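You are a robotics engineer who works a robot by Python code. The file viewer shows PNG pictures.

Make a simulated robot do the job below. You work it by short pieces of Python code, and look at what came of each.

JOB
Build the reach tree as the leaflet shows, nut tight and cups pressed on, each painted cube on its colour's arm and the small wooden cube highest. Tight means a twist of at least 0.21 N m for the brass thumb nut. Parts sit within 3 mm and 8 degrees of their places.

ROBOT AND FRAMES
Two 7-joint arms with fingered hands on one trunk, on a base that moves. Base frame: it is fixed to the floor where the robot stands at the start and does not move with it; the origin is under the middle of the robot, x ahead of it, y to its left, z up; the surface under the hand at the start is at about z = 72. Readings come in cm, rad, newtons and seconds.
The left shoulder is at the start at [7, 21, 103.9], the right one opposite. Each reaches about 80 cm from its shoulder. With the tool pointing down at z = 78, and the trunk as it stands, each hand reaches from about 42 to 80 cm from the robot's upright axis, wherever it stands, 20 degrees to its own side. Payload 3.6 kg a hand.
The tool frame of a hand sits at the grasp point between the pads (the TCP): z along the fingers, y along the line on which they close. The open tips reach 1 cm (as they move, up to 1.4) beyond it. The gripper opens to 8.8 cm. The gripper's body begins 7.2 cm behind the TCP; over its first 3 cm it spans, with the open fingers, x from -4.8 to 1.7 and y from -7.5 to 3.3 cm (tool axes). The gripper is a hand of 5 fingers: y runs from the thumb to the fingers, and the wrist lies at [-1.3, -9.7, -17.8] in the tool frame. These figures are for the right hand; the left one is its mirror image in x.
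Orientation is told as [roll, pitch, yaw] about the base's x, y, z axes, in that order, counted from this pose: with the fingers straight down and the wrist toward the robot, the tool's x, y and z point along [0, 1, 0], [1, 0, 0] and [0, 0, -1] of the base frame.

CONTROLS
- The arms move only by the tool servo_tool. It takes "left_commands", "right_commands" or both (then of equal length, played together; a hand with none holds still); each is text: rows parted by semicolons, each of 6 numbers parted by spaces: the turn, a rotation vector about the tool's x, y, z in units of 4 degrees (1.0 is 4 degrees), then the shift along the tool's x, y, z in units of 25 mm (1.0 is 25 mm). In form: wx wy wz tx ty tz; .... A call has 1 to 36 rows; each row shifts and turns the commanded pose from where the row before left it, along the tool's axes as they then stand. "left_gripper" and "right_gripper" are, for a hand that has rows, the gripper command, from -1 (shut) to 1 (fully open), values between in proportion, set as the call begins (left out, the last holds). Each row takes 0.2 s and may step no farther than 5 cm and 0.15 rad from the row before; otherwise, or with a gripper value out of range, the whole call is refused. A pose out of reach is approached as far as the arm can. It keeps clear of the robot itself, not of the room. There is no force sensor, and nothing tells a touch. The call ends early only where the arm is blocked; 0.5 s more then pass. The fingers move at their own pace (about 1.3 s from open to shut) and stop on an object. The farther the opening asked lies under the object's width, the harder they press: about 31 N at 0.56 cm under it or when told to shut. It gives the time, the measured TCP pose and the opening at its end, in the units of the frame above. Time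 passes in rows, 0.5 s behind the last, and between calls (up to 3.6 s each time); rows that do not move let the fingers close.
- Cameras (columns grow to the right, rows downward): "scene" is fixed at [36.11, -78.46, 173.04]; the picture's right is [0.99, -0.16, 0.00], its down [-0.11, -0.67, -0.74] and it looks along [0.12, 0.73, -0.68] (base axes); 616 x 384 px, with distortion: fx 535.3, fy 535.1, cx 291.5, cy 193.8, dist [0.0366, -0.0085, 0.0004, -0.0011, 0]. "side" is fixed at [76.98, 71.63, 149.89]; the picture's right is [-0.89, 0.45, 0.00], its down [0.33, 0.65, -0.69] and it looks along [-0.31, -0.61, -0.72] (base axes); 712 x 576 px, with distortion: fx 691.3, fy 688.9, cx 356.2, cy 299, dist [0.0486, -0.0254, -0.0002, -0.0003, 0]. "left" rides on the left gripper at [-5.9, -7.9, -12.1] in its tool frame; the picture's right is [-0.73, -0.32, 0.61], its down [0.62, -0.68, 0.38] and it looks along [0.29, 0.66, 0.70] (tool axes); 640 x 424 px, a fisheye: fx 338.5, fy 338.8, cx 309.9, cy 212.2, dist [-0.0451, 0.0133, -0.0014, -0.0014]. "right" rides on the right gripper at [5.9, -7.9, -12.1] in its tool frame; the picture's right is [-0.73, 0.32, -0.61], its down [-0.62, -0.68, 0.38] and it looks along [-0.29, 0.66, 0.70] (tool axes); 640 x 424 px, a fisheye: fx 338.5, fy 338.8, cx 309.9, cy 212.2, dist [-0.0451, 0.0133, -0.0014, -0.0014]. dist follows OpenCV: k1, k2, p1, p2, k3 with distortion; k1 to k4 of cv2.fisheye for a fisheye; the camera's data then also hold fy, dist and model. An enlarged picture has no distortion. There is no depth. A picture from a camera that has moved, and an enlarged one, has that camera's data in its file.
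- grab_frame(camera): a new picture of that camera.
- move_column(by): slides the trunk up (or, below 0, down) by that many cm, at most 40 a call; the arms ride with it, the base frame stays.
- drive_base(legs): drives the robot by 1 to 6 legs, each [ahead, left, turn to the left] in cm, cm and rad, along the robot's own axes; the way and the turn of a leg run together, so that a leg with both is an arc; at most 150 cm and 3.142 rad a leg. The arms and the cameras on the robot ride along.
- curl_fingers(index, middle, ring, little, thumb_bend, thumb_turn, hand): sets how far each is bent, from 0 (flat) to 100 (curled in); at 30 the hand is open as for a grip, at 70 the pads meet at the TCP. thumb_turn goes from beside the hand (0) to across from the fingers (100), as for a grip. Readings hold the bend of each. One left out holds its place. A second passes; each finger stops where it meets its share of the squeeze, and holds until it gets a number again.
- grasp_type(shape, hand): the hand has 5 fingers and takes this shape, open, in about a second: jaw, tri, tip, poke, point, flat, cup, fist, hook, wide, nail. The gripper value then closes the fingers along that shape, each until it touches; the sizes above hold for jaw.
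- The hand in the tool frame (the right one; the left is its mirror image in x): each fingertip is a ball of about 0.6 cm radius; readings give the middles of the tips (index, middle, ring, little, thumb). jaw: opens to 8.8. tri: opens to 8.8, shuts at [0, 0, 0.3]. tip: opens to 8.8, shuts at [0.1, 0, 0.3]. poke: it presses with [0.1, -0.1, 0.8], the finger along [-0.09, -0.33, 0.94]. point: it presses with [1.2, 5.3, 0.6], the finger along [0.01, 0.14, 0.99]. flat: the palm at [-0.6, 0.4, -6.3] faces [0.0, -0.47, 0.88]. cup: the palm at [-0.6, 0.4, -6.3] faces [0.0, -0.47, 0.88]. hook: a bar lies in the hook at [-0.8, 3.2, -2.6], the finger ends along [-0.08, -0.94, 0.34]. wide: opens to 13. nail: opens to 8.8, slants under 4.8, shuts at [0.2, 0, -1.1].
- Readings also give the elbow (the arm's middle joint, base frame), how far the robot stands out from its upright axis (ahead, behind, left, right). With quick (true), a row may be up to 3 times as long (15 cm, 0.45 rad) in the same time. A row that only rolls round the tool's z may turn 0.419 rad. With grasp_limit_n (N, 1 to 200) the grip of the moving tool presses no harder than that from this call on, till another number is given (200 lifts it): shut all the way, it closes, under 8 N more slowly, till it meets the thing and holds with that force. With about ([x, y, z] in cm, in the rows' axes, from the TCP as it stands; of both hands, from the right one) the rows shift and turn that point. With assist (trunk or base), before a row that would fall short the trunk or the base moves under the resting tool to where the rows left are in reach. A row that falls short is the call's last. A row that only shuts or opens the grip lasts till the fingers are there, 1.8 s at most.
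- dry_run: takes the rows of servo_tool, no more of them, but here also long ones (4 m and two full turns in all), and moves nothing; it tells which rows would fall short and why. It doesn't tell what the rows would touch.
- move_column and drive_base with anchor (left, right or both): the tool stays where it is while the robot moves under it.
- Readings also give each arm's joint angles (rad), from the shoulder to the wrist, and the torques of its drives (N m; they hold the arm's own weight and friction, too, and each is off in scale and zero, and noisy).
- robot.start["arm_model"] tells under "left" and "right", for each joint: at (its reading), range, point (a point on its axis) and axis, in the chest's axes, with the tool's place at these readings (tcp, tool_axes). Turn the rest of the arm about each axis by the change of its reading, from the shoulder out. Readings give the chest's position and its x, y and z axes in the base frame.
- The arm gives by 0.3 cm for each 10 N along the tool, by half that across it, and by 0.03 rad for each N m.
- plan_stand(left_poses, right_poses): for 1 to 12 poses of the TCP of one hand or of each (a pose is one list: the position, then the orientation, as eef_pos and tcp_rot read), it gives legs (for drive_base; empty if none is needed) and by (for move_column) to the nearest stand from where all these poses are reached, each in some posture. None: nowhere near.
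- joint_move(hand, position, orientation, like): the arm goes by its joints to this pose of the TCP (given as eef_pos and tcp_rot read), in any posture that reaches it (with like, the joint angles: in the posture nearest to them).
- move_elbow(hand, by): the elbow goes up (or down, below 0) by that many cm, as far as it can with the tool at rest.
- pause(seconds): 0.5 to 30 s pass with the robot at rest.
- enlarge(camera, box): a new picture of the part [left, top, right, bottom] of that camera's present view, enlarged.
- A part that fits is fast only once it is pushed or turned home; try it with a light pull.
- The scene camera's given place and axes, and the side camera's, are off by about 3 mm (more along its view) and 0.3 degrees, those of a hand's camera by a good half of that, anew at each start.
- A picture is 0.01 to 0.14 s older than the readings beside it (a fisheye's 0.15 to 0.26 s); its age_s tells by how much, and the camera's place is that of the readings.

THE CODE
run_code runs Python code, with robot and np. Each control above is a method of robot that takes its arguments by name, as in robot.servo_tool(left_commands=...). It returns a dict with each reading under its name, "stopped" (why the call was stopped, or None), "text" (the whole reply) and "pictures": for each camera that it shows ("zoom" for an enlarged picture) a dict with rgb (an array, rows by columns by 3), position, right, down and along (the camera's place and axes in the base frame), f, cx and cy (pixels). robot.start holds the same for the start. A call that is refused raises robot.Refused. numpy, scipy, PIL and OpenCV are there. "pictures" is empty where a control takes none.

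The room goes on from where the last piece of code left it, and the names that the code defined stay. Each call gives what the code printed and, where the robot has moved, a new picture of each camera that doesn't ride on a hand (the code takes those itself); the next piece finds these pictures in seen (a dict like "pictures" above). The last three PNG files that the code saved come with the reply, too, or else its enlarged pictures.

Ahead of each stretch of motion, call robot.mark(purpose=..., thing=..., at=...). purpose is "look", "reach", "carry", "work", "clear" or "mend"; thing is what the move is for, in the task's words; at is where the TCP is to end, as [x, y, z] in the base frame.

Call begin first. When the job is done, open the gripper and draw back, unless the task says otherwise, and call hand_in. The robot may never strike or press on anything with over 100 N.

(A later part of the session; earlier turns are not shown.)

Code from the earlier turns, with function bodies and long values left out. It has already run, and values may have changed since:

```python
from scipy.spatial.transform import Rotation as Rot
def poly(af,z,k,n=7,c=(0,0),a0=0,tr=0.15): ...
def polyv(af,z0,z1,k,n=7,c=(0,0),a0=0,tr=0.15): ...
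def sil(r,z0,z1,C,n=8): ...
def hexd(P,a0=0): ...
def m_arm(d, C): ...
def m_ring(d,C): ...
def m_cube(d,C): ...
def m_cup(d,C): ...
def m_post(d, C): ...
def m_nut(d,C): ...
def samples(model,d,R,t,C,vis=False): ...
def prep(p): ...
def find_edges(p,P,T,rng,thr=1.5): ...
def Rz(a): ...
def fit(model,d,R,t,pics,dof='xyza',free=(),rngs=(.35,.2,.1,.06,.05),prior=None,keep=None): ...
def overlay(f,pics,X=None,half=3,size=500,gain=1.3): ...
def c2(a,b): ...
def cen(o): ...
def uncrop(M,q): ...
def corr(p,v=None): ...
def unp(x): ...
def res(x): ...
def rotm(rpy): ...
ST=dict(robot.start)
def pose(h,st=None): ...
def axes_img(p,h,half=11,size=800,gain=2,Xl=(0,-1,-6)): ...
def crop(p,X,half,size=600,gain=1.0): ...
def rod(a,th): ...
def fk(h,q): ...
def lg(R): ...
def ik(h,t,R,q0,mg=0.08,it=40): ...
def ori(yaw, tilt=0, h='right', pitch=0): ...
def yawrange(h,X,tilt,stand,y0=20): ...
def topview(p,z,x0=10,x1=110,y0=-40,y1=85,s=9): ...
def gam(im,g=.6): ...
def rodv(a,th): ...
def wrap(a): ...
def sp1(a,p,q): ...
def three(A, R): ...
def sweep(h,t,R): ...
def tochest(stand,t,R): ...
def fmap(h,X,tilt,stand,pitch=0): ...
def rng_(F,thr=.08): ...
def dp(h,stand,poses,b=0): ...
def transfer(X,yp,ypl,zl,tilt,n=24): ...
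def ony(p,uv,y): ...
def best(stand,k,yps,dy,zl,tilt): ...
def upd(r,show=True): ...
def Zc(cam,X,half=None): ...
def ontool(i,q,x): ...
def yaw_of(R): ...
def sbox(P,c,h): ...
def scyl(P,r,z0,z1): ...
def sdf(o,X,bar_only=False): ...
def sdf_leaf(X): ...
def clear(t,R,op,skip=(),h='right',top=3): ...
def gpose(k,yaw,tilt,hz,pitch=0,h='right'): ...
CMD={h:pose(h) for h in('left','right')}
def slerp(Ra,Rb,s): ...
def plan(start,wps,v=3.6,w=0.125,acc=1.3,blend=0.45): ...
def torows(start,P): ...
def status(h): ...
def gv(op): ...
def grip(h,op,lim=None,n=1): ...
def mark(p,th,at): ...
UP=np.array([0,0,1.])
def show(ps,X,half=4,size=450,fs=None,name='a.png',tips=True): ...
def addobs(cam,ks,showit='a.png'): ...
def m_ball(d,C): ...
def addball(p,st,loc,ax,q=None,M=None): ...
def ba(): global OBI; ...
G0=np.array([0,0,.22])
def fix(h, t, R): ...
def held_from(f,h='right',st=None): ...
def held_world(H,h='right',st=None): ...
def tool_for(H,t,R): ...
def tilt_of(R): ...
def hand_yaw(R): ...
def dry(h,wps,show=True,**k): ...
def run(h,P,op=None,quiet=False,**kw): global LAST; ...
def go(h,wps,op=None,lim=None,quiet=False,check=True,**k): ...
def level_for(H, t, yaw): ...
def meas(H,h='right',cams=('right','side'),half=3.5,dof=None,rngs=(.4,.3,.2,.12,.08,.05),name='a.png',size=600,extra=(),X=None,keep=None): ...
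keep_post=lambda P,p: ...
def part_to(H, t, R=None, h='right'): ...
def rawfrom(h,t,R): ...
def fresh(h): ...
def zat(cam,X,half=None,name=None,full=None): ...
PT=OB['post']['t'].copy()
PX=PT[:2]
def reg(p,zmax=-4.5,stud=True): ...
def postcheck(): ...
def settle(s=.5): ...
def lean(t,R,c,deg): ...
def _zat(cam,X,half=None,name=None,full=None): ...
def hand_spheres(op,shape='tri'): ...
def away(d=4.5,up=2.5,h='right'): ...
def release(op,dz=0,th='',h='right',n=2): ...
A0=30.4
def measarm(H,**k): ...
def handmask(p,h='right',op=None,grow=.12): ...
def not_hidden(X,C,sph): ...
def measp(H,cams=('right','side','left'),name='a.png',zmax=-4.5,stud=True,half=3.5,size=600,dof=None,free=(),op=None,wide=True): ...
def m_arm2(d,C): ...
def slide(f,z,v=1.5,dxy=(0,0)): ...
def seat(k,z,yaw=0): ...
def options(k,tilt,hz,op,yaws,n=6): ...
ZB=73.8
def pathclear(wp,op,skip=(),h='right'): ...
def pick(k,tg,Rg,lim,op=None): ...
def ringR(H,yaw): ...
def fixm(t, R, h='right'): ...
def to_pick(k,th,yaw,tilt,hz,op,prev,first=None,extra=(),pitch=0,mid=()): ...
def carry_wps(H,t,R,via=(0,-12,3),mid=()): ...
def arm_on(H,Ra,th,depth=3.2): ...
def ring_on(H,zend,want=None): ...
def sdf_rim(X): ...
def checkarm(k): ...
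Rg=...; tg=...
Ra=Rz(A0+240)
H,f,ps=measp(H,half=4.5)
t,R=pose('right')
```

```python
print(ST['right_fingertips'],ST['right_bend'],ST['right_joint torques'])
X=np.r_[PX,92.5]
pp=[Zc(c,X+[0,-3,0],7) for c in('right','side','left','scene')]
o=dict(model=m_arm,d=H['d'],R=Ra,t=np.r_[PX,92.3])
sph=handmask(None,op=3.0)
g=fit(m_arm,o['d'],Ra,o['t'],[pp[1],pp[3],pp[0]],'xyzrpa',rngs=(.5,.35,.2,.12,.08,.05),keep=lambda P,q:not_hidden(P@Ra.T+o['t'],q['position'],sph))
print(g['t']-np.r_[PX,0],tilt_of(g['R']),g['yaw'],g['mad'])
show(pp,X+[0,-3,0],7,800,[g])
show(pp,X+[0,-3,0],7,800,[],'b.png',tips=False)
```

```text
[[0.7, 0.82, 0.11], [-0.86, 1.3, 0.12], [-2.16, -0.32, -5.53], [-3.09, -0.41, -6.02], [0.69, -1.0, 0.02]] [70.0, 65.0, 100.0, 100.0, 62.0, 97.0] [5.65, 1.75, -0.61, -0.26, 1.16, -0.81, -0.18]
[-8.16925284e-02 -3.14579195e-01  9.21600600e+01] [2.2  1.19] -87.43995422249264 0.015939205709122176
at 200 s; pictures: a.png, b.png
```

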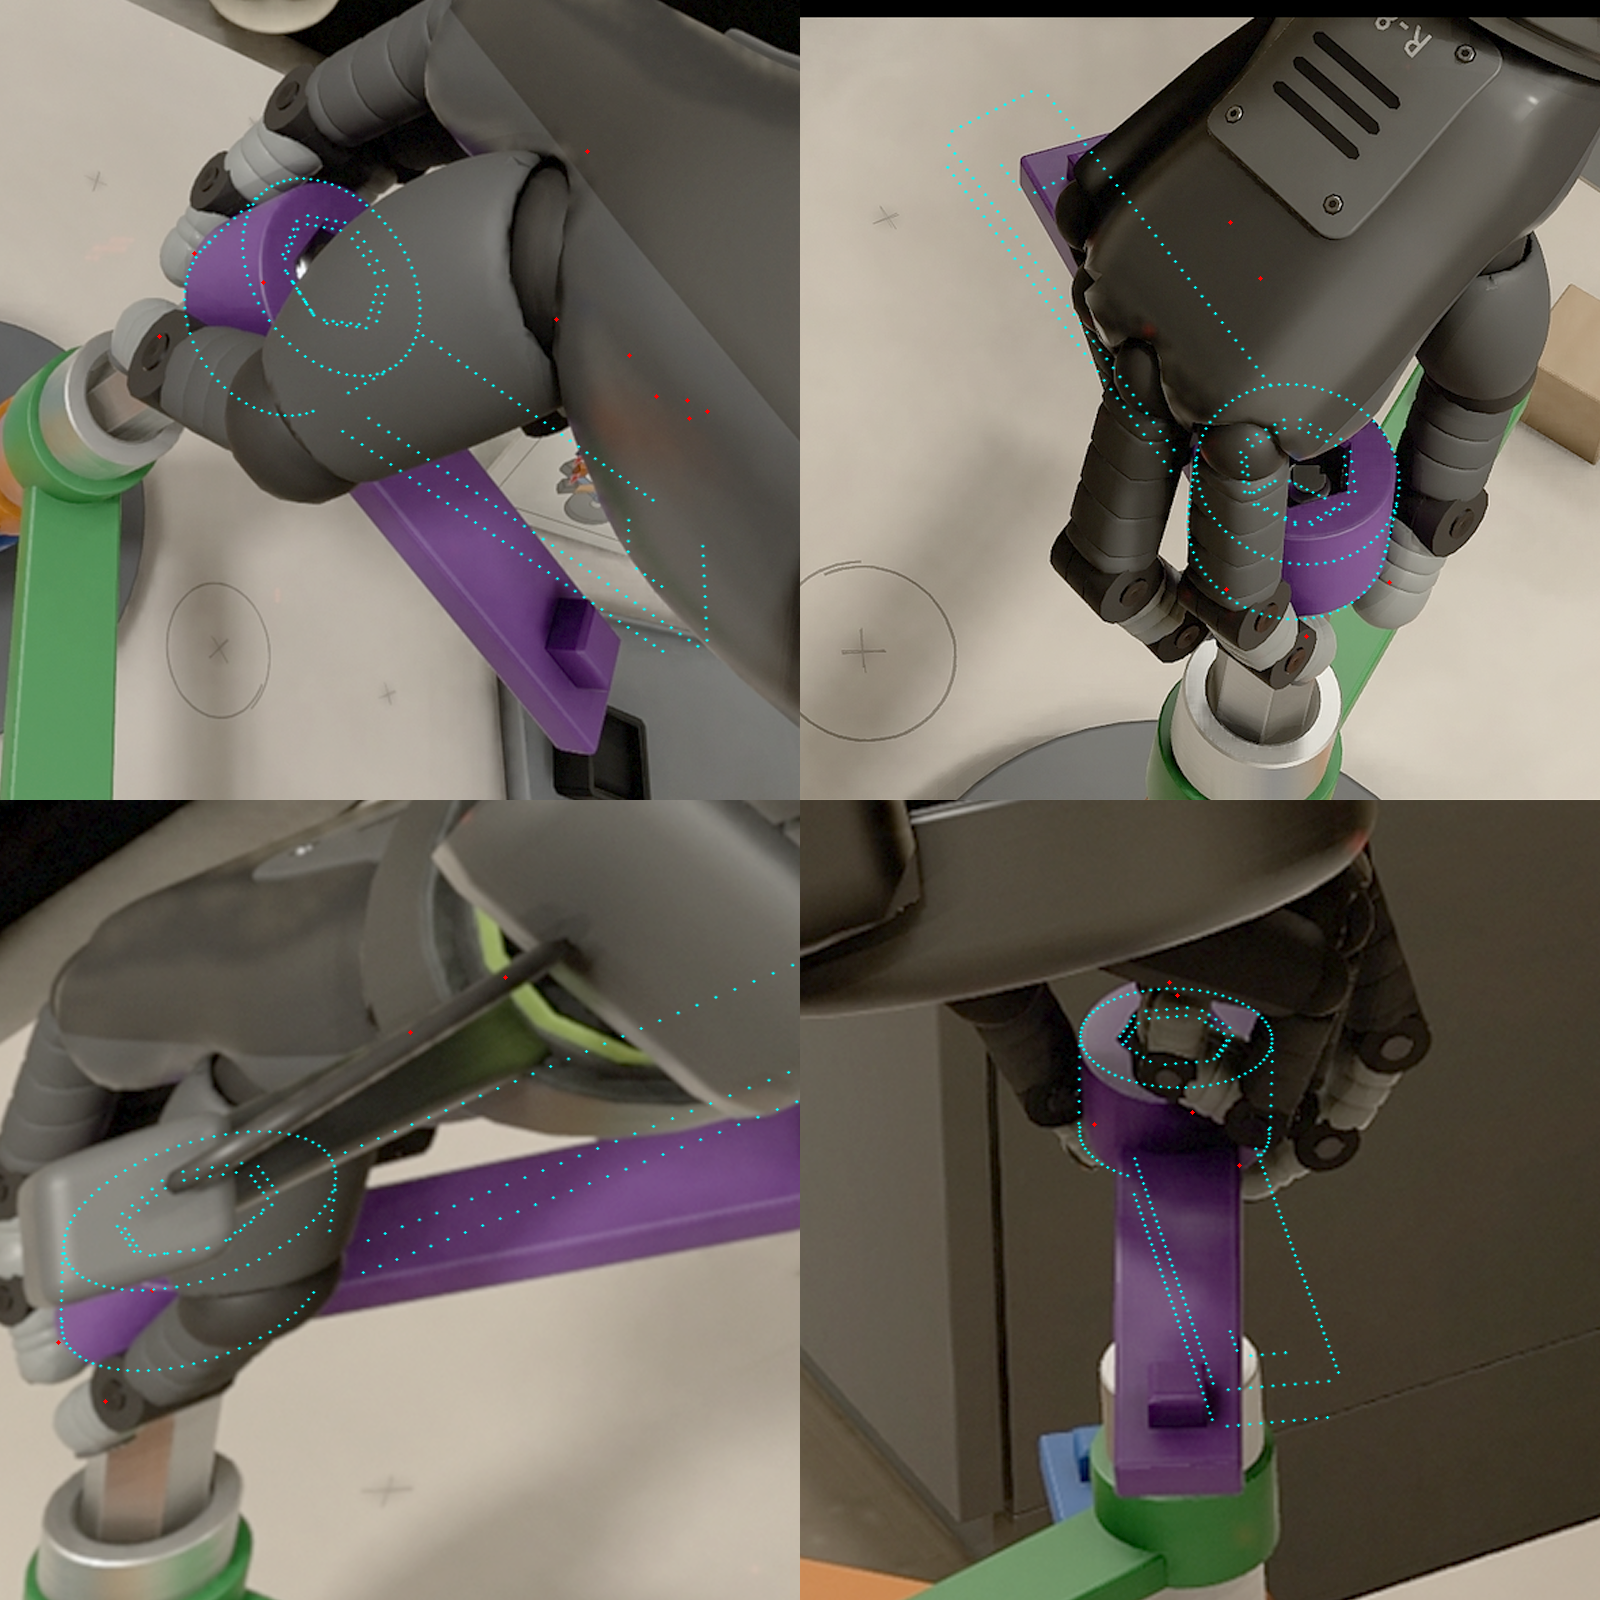

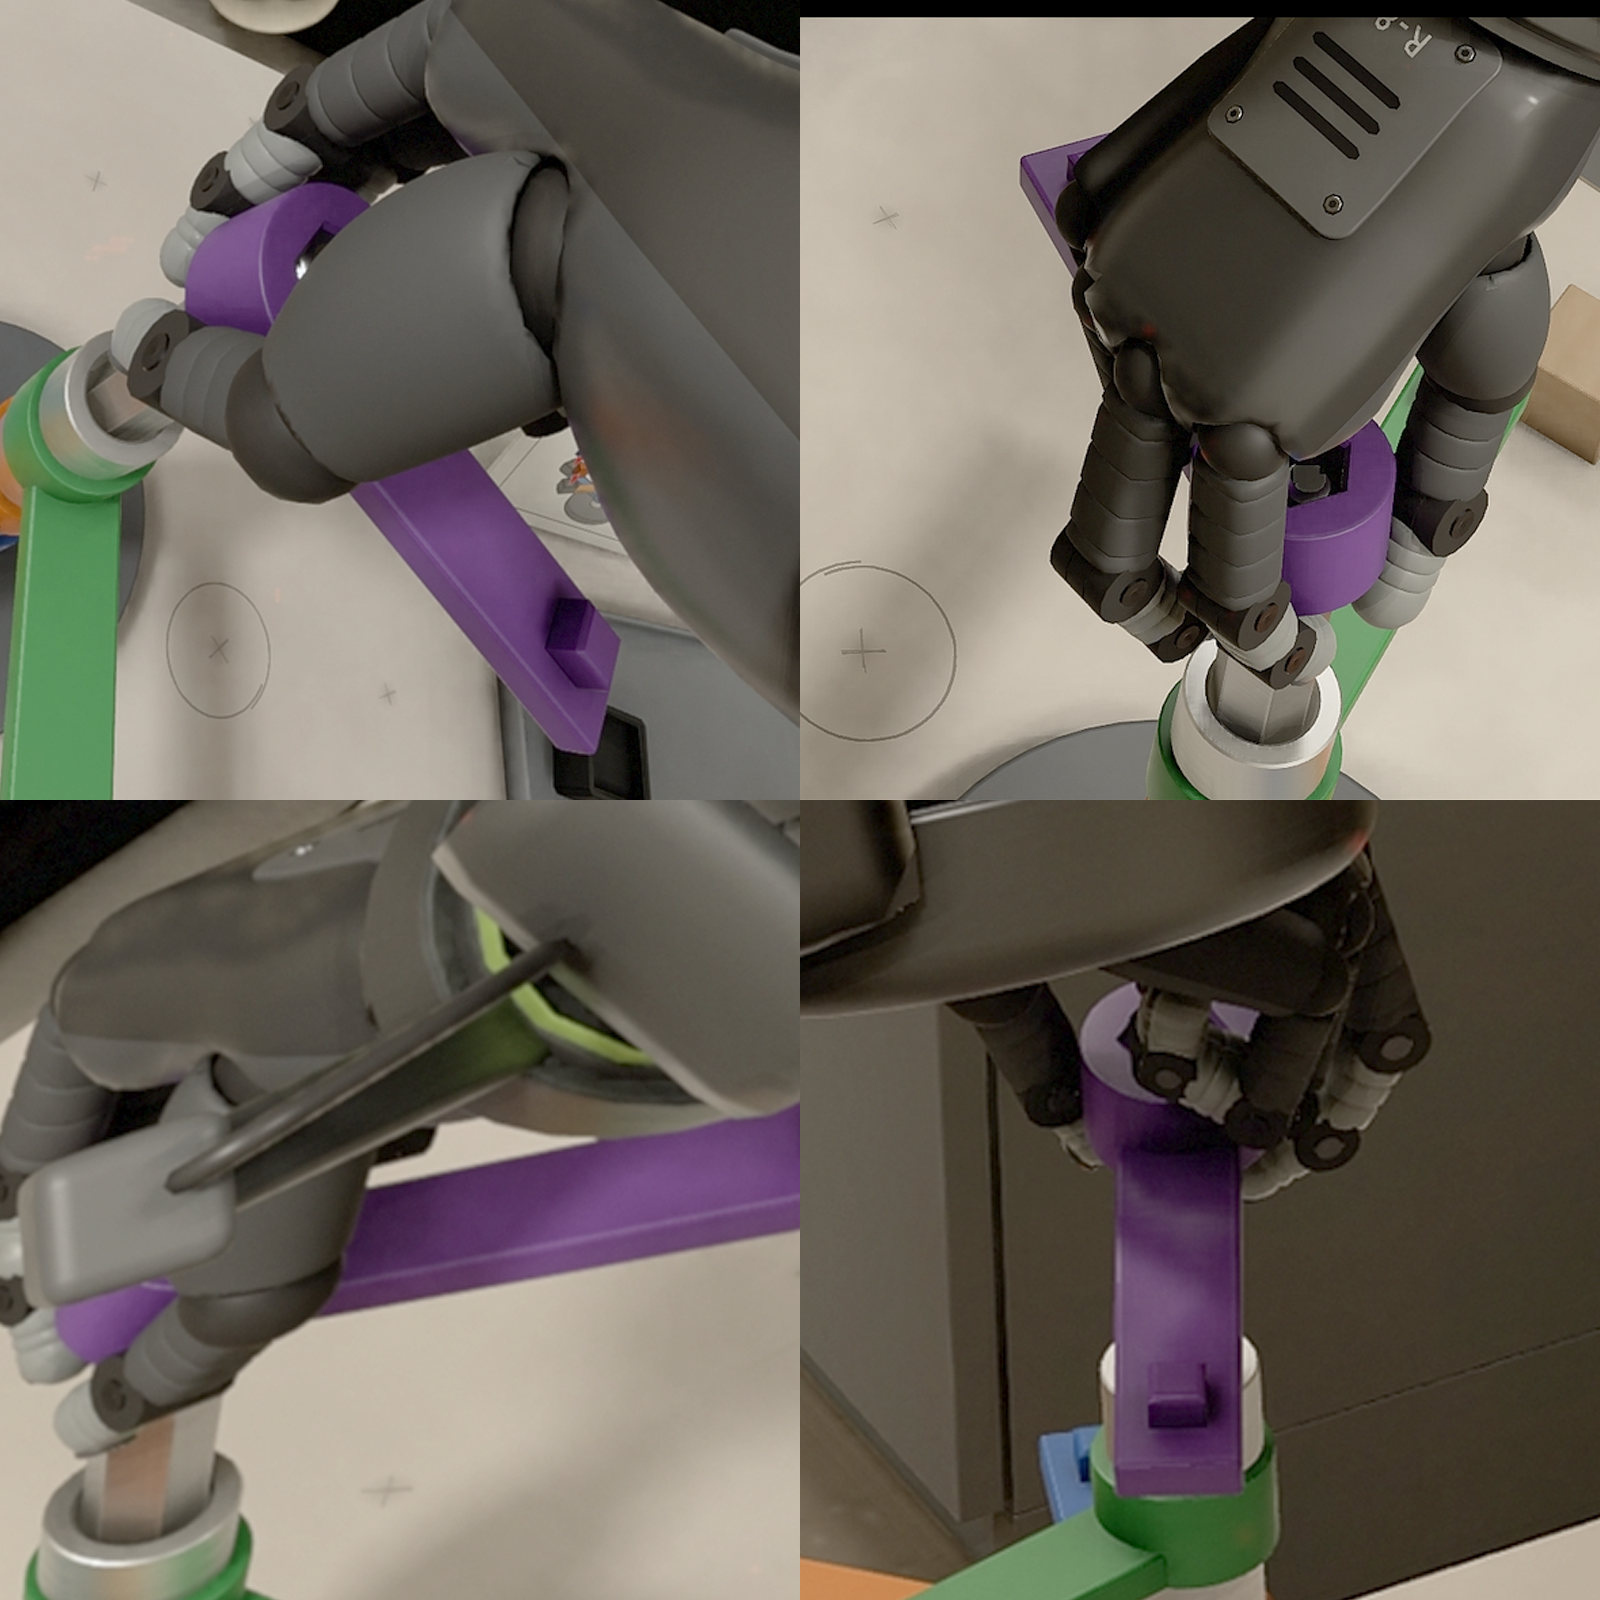

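```python
res_=[]
for pt in(8,12,16):
    for yw in(-100,-96):
        R_=Rz(yw)@Rot.from_euler('y',pt,degrees=True).as_matrix();t_=np.r_[PX+[0,-.05],92.3]
        g=fit(m_arm,o['d'],R_,t_,pp,'xyzrpa',rngs=(.5,.35,.2,.12,.08,.05),keep=lambda P,q:not_hidden(P@R_.T+t_,q['position'],sph));res_.append(g)
        print(pt,yw,(g['t']-np.r_[PX,0]).round(2),tilt_of(g['R']),round(g['yaw'],1),round(g['mad'],4))
g=min(res_,key=lambda g:g['mad']);show(pp,X+[0,-3,0],7,800,[g])
t,R=pose('right');print('hub centre in hand',R.T@(g['t']+g['R'][:,2]-t),R.T@g['R'][:,2])
print('tips',(np.array(ST['right_fingertips'])@R.T+t-np.r_[PX,0]).round(2))
```

```text
8 -100 [ 1.000e-02 -1.500e-01  9.215e+01] [ -2.67 -10.46] -98.2 0.013
8 -96 [ 1.000e-02 -1.600e-01  9.213e+01] [ -2.17 -10.21] -98.3 0.0149
12 -100 [ 1.000e-02 -1.500e-01  9.216e+01] [ -2.47 -10.62] -98.1 0.0137
12 -96 [ 2.000e-02 -1.500e-01  9.214e+01] [ -2.61 -10.3 ] -98.3 0.0132
16 -100 [ 4.000e-02 -1.000e-02  9.216e+01] [ -4.05 -14.45] -98.2 0.0174
16 -96 [ 1.000e-02 -1.500e-01  9.217e+01] [ -2.65 -10.56] -98.2 0.0137
hub centre in hand [-0.60370779  0.18219962 -1.72643634] [-0.02219524 -0.04544322 -0.99872032]
tips [[ 0.48  1.3  91.53]
 [ 1.11 -0.19 91.29]
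 [-0.39 -2.5  96.64]
 [-0.39 -3.5  96.98]
 [-1.33  1.09 91.59]]
at 200 s; pictures: a.png
```

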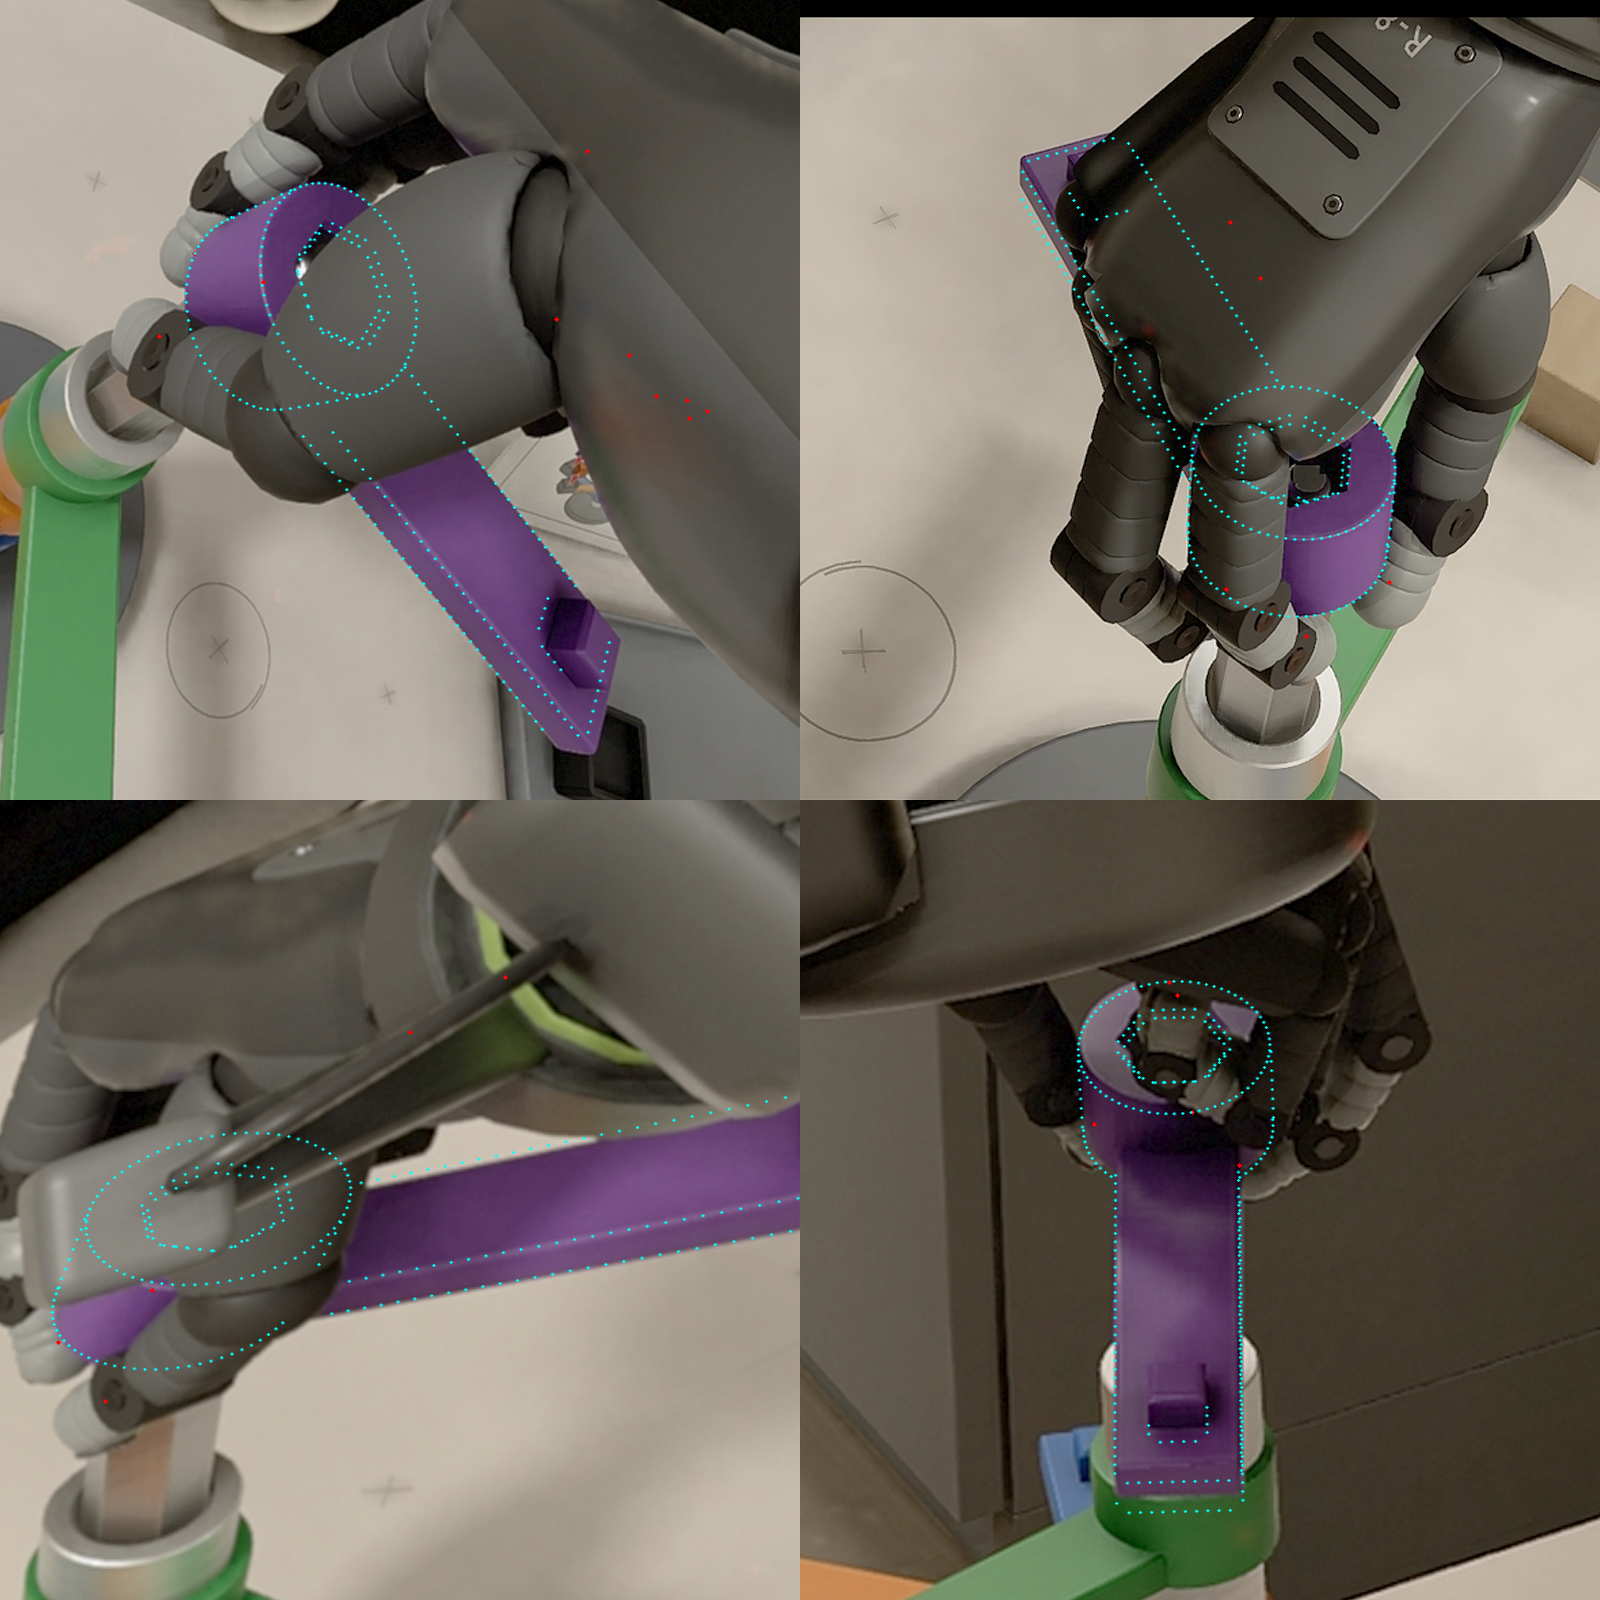

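```python
gP=g;c=g['t']+g['R'][:,2]*1.2
Rg=ori(14,13);tg=c-Rg@G0;print(tg,pose('right')[0])
mark('mend','purple arm',tg)
t1,R1=CMD['right']
run('right',[(t1+.4*UP,R1),(t1+.7*UP,R1),(t1+.8*UP,R1)],op=4.6)
tc=tg-np.array([-.5,.12,-.08]);Rc=CMD['right'][1]@pose('right')[1].T@Rg
go('right',[(tc,Rc,.7)]);settle();print((pose('right')[0]-tg).round(2))
H=held_from(gP);H,f,ps=measp(H,op=4.6,half=4.5,cams=('right','side','left'))
print('hub centre in hand',(H['t']+H['R'][:,2]*1.2).round(2),H['R'][:,2].round(3));g=postcheck()
```

```text
[52.64789867 46.06164214 93.54652645] [52.41 46.99 91.52]
right t=200.9 [52.77 46.79 91.64] err [-0.28 -0.08 -0.04] [-0.56 -0.08  0.23] open 4.44 q [1.653, 0.297, -2.018, 1.604, 0.908, -1.197, 2.042] chest z 119.58
right t=202.9 [52.68 45.96 93.48] err [-0.47  0.02 -0.15] [-0.39 -0.04 -0.02] open 4.59 q [1.682, 0.426, -1.998, 1.714, 0.871, -1.063, 1.951] chest z 119.59
[ 0.04 -0.12 -0.08]
reg right [-0.01  0.01] 0.011 [65, 103]; reg left [-0.1  -0.07] 0.013 [65, 119]; 
held: off axis [-0.013  0.023] z 92.07 tilt [  5.84 -13.89] yaw -90.08 mad 0.009 | moved in hand [-0.02  0.17 -0.08] [3.7 6.6 9.6]
lean -1.6 in hand [0.21 0.12 1.49]
hub centre in hand [0.18 0.16 0.29] [-0.027  0.039 -0.999]
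post moved [0.01 0.   0.  ] tilt [-0.   -0.01] yaw 30.51 0.006
at 203 s; pictures: scene, side, a.png
```

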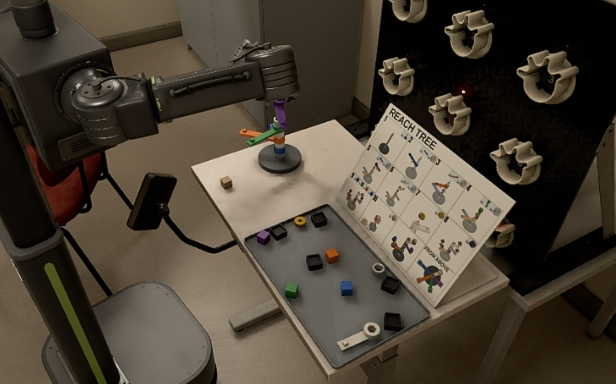

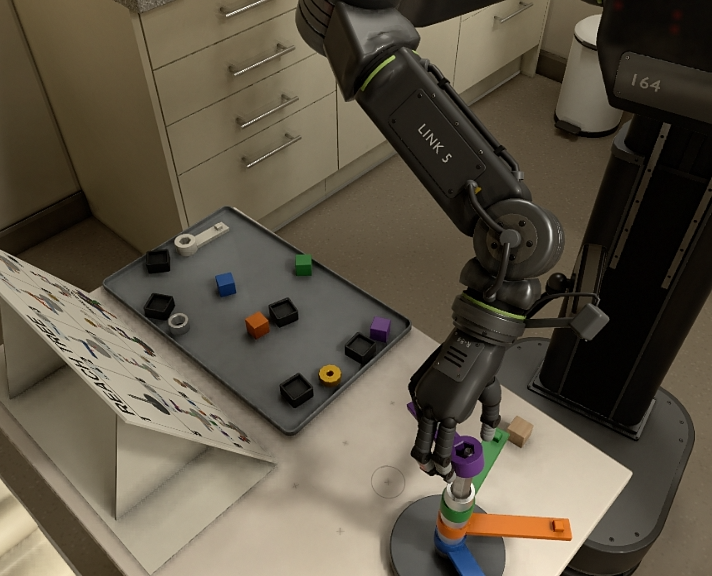

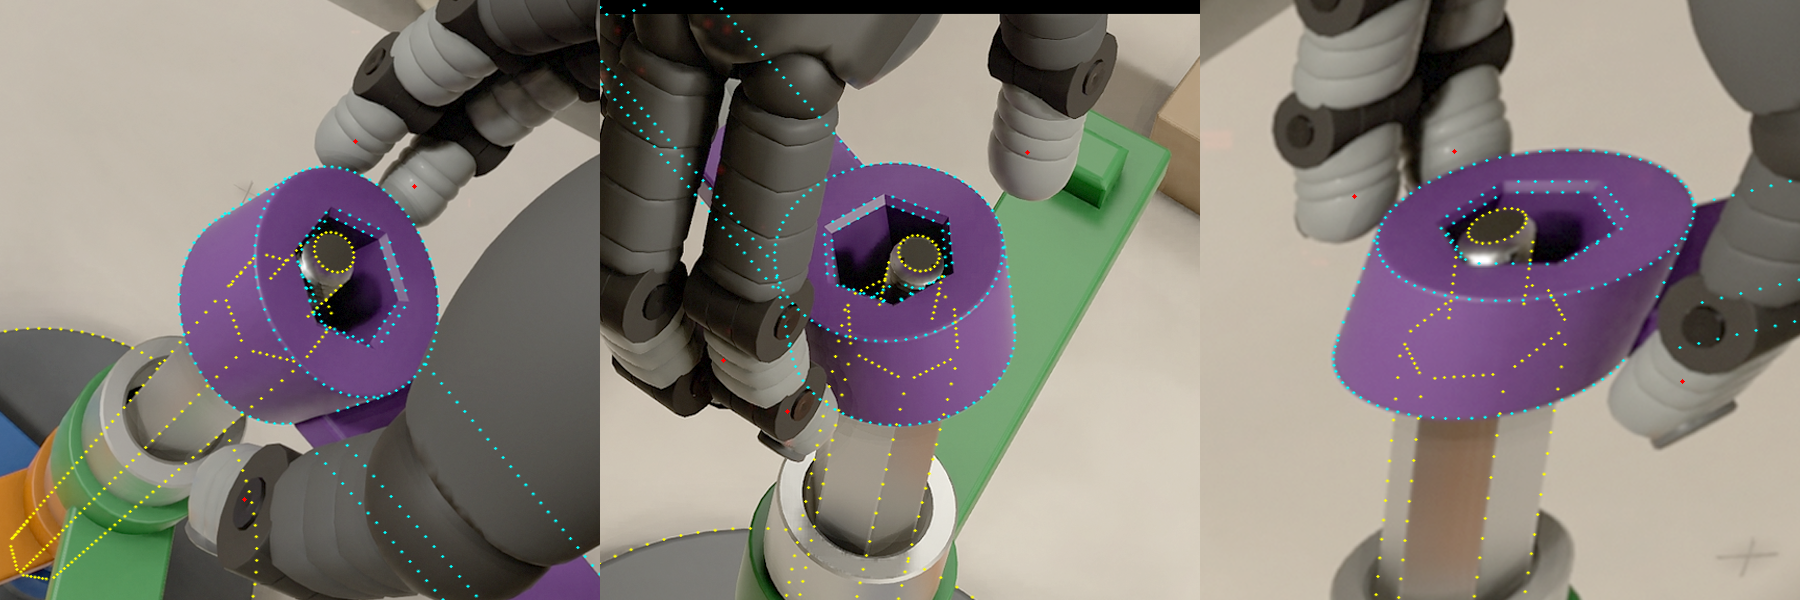

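```python
c=f['t']+f['R'][:,2]*1.15
Rg=ori(14,18);tg=c-Rg@G0
go('right',[(*fix('right',tg,Rg),.5)],quiet=True);print((pose('right')[0]-tg).round(2))
grip('right',0,lim=14);settle()
H=held_from(f);H,f,ps=measp(H,half=4,cams=('right','side','left'))
print('hub centre in hand',(H['t']+H['R'][:,2]*1.2).round(2),H['R'][:,2].round(3));g=postcheck()
```

```text
[ 0.06 -0.01  0.04]
right t=206.8 [52.85 46.16 93.44] err [-0.41 -0.   -0.11] [-0.16  0.19  0.19] open 2.66 q [1.655, 0.471, -1.981, 1.731, 0.813, -0.998, 1.99] chest z 119.59
  tips [[0.71, 1.95, 0.31], [-0.81, 1.81, 0.33], [-2.08, -0.68, -5.24], [-2.99, -0.75, -5.65], [-0.05, -2.09, 0.12]] [59.0, 59.0, 99.0, 100.0, 56.0, 100.0]
reg right [-0.07  0.09] 0.017 [47, 105]; reg left [-0.1  -0.06] 0.015 [67, 120]; 
held: off axis [-0.009  0.027] z 92.08 tilt [  5.54 -14.  ] yaw -90.56 mad 0.009 | moved in hand [0. 0. 0.] [ 0.1 -0.2 -0.5]
lean 3.1 in hand [-0.06 -0.09  1.41]
hub centre in hand [ 0.   -0.05  0.22] [ 0.055  0.034 -0.998]
post moved [ 0.01 -0.    0.  ] tilt [ 0.01 -0.02] yaw 30.74 0.006
at 207 s; pictures: scene, side, a.png
```

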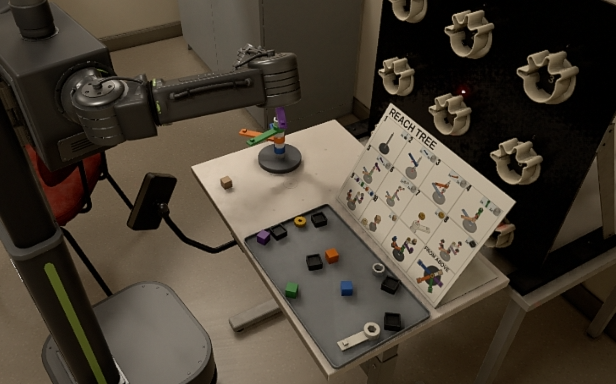

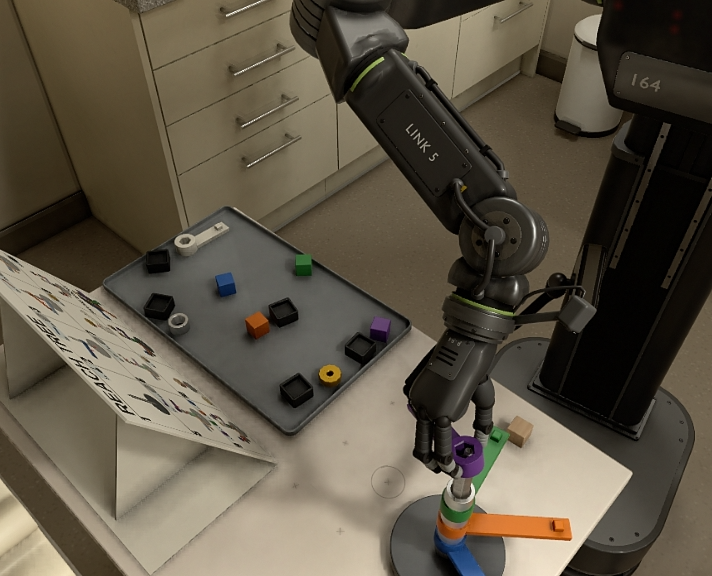

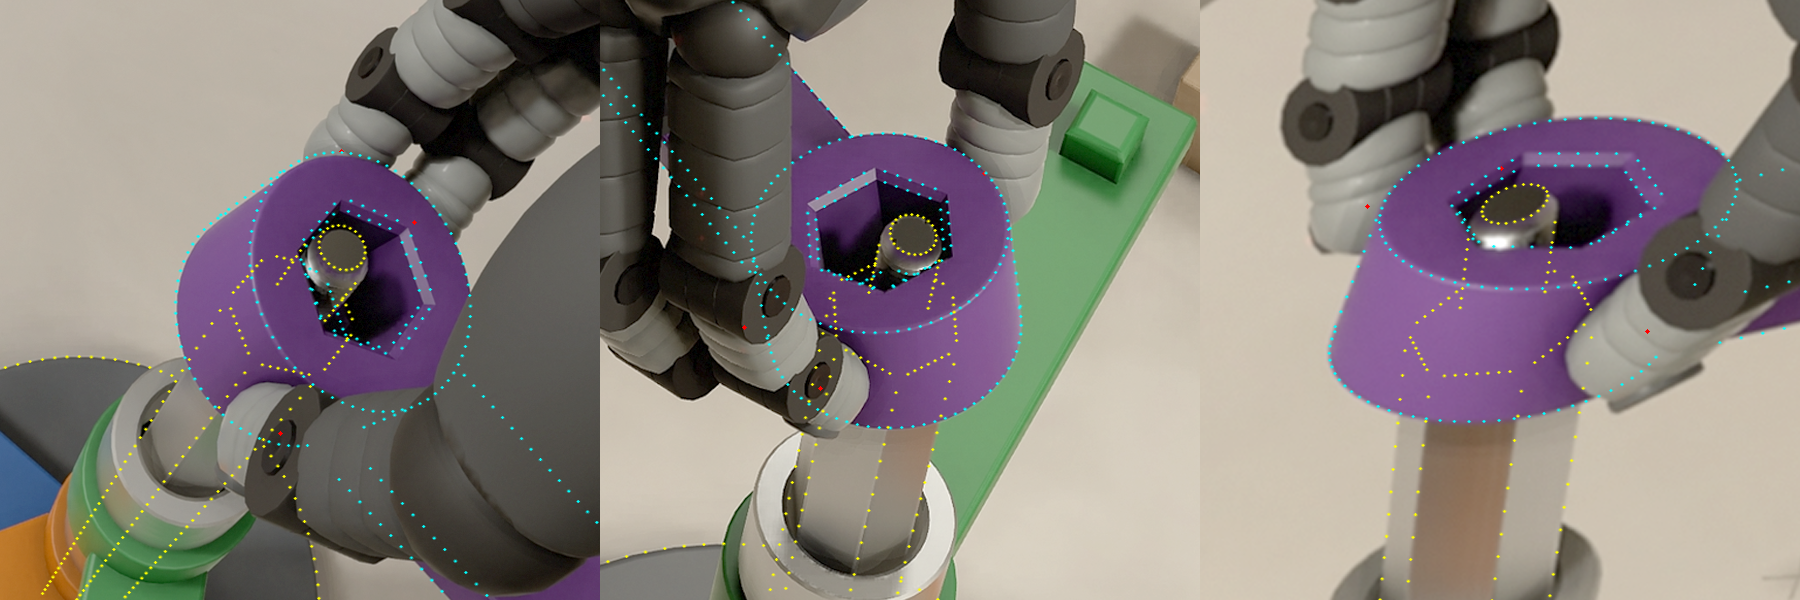

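```python
go('right',[(*part_to(H,np.r_[PX,92.3],Ra),.6)],w=.25);settle()
H,f,ps=measp(H,half=4)
print('hub centre in hand',(H['t']+H['R'][:,2]*1.2).round(2),H['R'][:,2].round(3));g=postcheck()
```

```text
right t=209.1 [52.7  46.45 93.71] err [-0.43 -0.03 -0.12] [-0.21  0.22  0.08] open 2.62 q [1.717, 0.309, -2.03, 1.635, 0.951, -1.183, 1.854] chest z 119.62
reg right [-0.04  0.07] 0.018 [69, 122]; reg left [-0.09 -0.07] 0.013 [51, 105]; 
held: off axis [-0.065  0.009] z 92.29 tilt [ 0.67 -1.5 ] yaw -88.59 mad 0.014 | moved in hand [-0.05  0.03 -0.01] [1.5 0.5 1.1]
lean 1.5 in hand [-0.02 -0.13  1.43]
hub centre in hand [ 0.01 -0.08  0.23] [ 0.027  0.036 -0.999]
post moved [ 0.   -0.01  0.  ] tilt [-0.02 -0.04] yaw 30.5 0.006
at 210 s; pictures: scene, side, a.png
```

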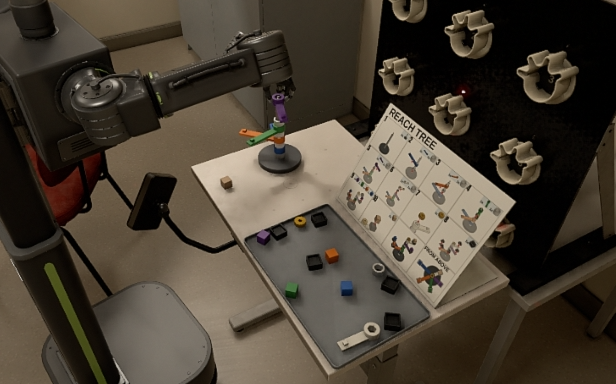

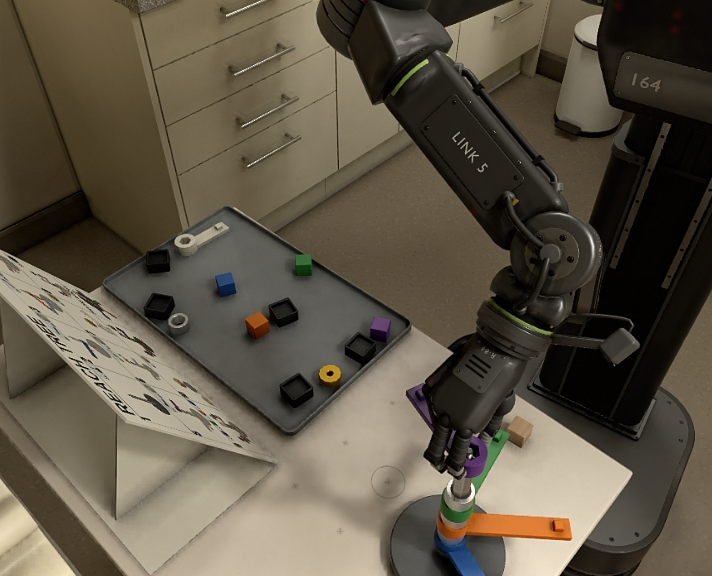

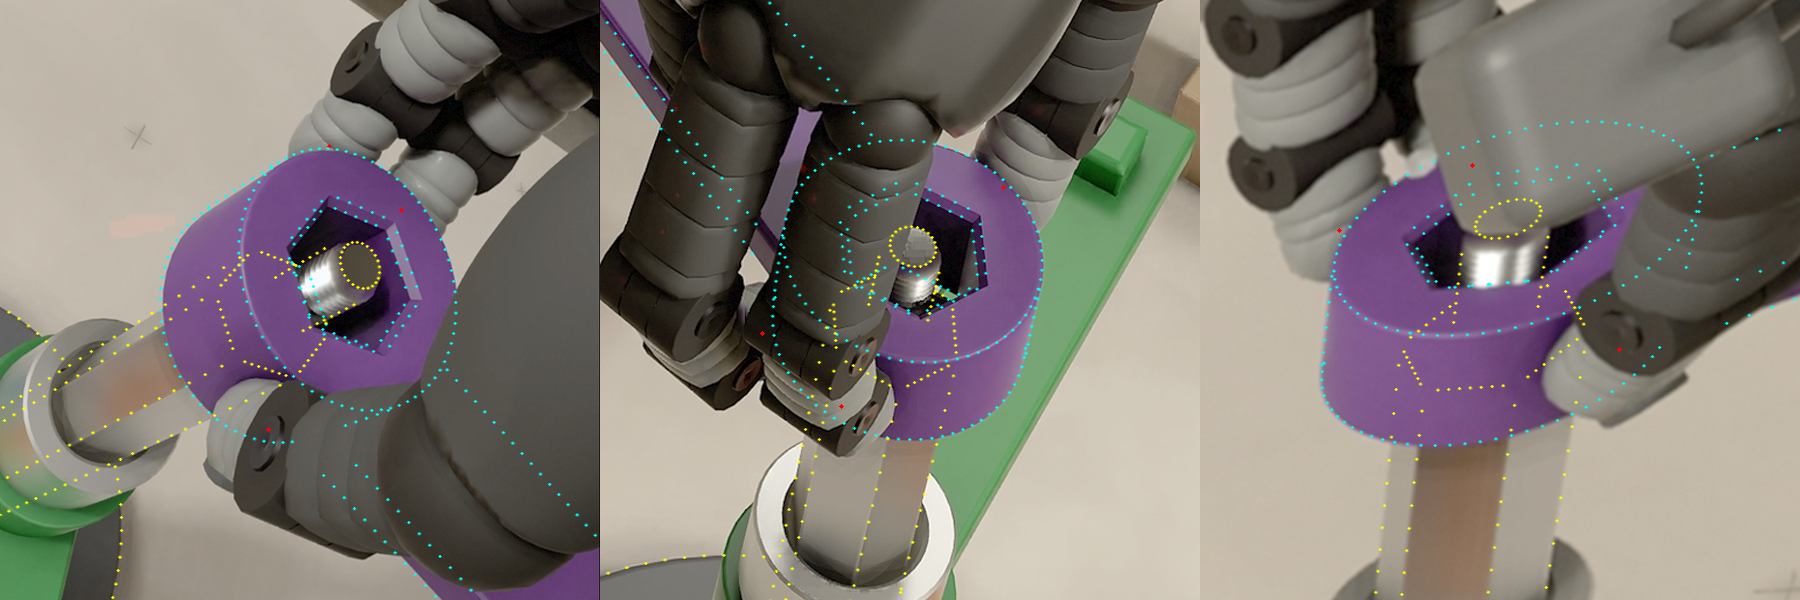

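```python
t1,R1=part_to(H,np.r_[PX,92.25],Ra)
go('right',[(t1,R1,.2),(t1-.9*UP,R1,.3)]);settle()
H,f,ps=measp(H,half=4)
```

```text
right t=211.8 [52.65 46.41 92.84] err [-0.53 -0.09 -0.05] [-0.39 -0.19  0.23] open 2.62 q [1.7, 0.279, -2.04, 1.607, 0.942, -1.211, 1.862] chest z 119.62
reg right [-0.08 -0.02] 0.015 [58, 122]; reg left [-0.09 -0.07] 0.014 [42, 98]; 
held: off axis [ 0.018 -0.01 ] z 91.32 tilt [-0.66 -1.02] yaw -89.34 mad 0.007 | moved in hand [ 0.11  0.08 -0.08] [ 1.2 -0.1  0.2]
lean 0.4 in hand [0.03 0.   1.52]
at 212 s; pictures: scene, side, a.png
```

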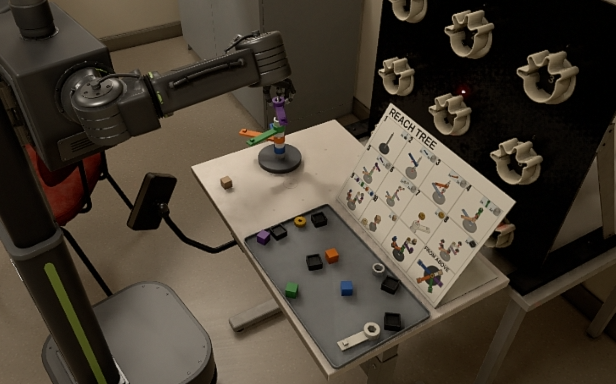

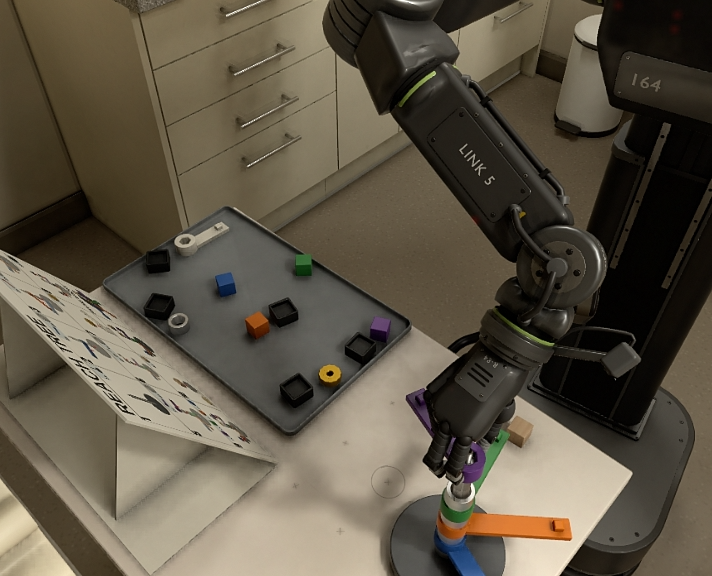

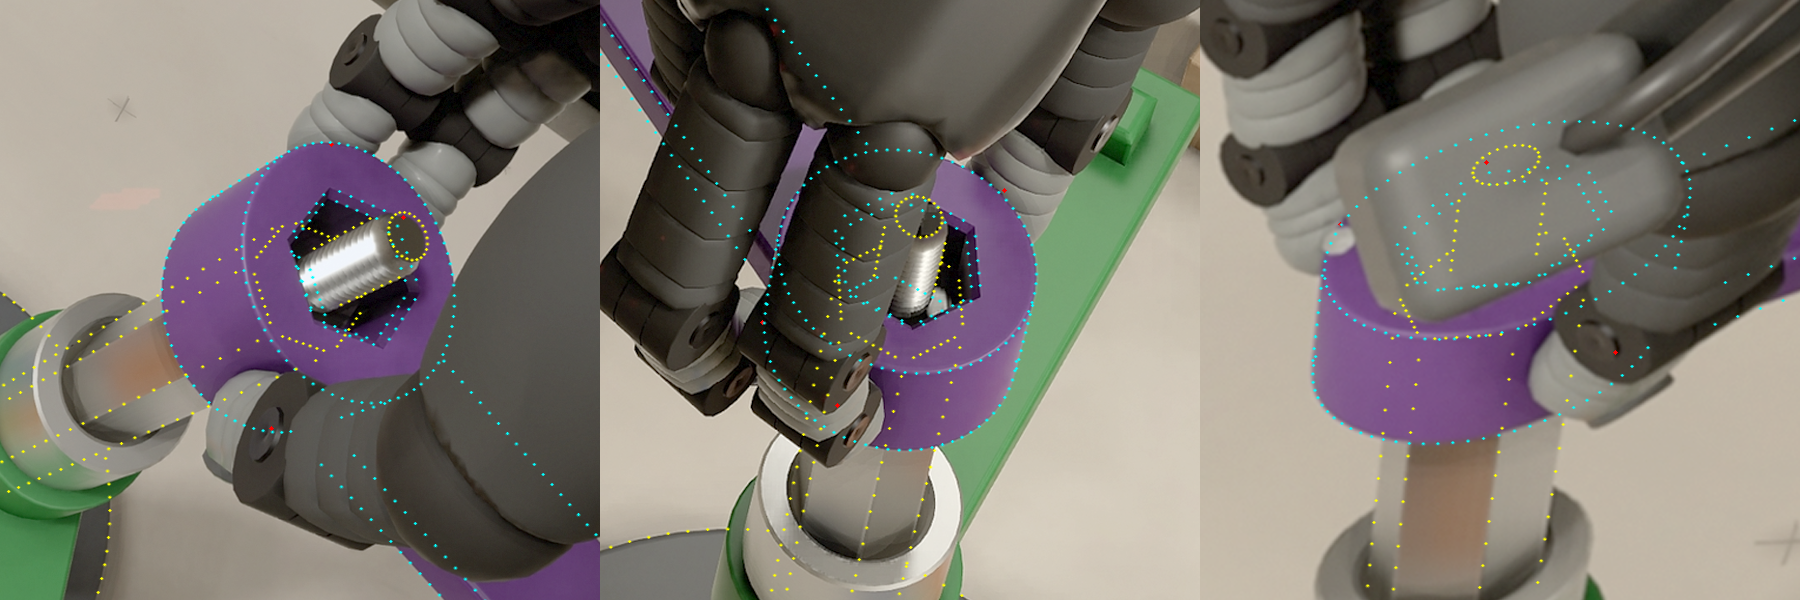

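```python
mark('work','purple arm onto the post',np.r_[PX,88.5])
slide(f,ZB+13.2,v=1.0)
H,f,ps=measp(H,half=4);g=postcheck()
seat('armP',ZB+13.2,A0+240)
r=[]
for y in range(-30,1,5):
    for tl in(0,8,16):
        for pt in(0,5,10):
            for hz in(1.15,1.25):
                c=clear(*gpose('s4',y,tl,hz,pt),3.5,['s4'],top=2);r.append((c[0][1],y,tl,pt,hz,c))
for x in sorted(r,reverse=True)[:14]: print(x)
print([x for x in sorted(r,reverse=True) if x[3]==0][:4])
```

```text
right t=213.6 [52.81 46.34 88.57] err [-0.37 -0.16 -0.  ] [-0.39 -0.19  0.34] open 2.65 q [1.625, 0.25, -2.084, 1.548, 0.876, -1.162, 1.904] chest z 119.3
reg right [ 0.04 -0.12] 0.016 [62, 112]; reg left [-0.12 -0.14] 0.012 [64, 115]; 
held: off axis [0.036 0.008] z 87.02 tilt [-0.94 -0.71] yaw -90.36 mad 0.007 | moved in hand [-0.14  0.09 -0.02] [-0.3 -0.3 -1.1]
lean 0.7 in hand [ 0.15 -0.12  1.53]
post moved [-0.16 -0.11  0.  ] tilt [-0.43 -0.3 ] yaw 27.98 0.011
(0.35, -15, 16, 10, 1.25, [('rim', 0.35), ('c4', 0.58)])
(0.34, -20, 16, 10, 1.25, [('c4', 0.34), ('rim', 0.38)])
(0.33, -10, 16, 10, 1.25, [('rim', 0.33), ('c4', 0.81)])
(0.28, -20, 16, 10, 1.15, [('rim', 0.28), ('c4', 0.34)])
(0.28, -20, 8, 10, 1.25, [('rim', 0.28), ('c4', 0.41)])
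(0.26, -5, 16, 10, 1.25, [('rim', 0.26), ('c4', 1.02)])
(0.26, -15, 16, 10, 1.15, [('rim', 0.26), ('c4', 0.58)])
(0.26, -15, 8, 10, 1.25, [('rim', 0.26), ('c4', 0.62)])
(0.24, -5, 8, 10, 1.25, [('rim', 0.24), ('c4', 1.04)])
(0.24, -10, 16, 10, 1.15, [('rim', 0.24), ('c4', 0.81)])
(0.24, -10, 8, 10, 1.25, [('rim', 0.24), ('c4', 0.83)])
(0.23, 0, 8, 10, 1.25, [('rim', 0.23), ('c4', 1.25)])
(0.22, -25, 0, 10, 1.25, [('rim', 0.22), ('c4', 0.24)])
(0.19, -5, 16, 10, 1.15, [('rim', 0.19), ('c4', 1.02)])
[(0.02, -25, 16, 0, 1.25, [('rim', 0.02), ('c4', 0.25)]), (-0.0, -30, 8, 0, 1.25, [('rim', -0.0), ('c4', 0.02)]), (-0.02, -20, 16, 0, 1.25, [('rim', -0.02), ('c4', 0.49)]), (-0.04, -30, 16, 0, 1.25, [('c4', -0.04), ('rim', 0.08)])]
at 214 s; pictures: scene, side, a.png
```

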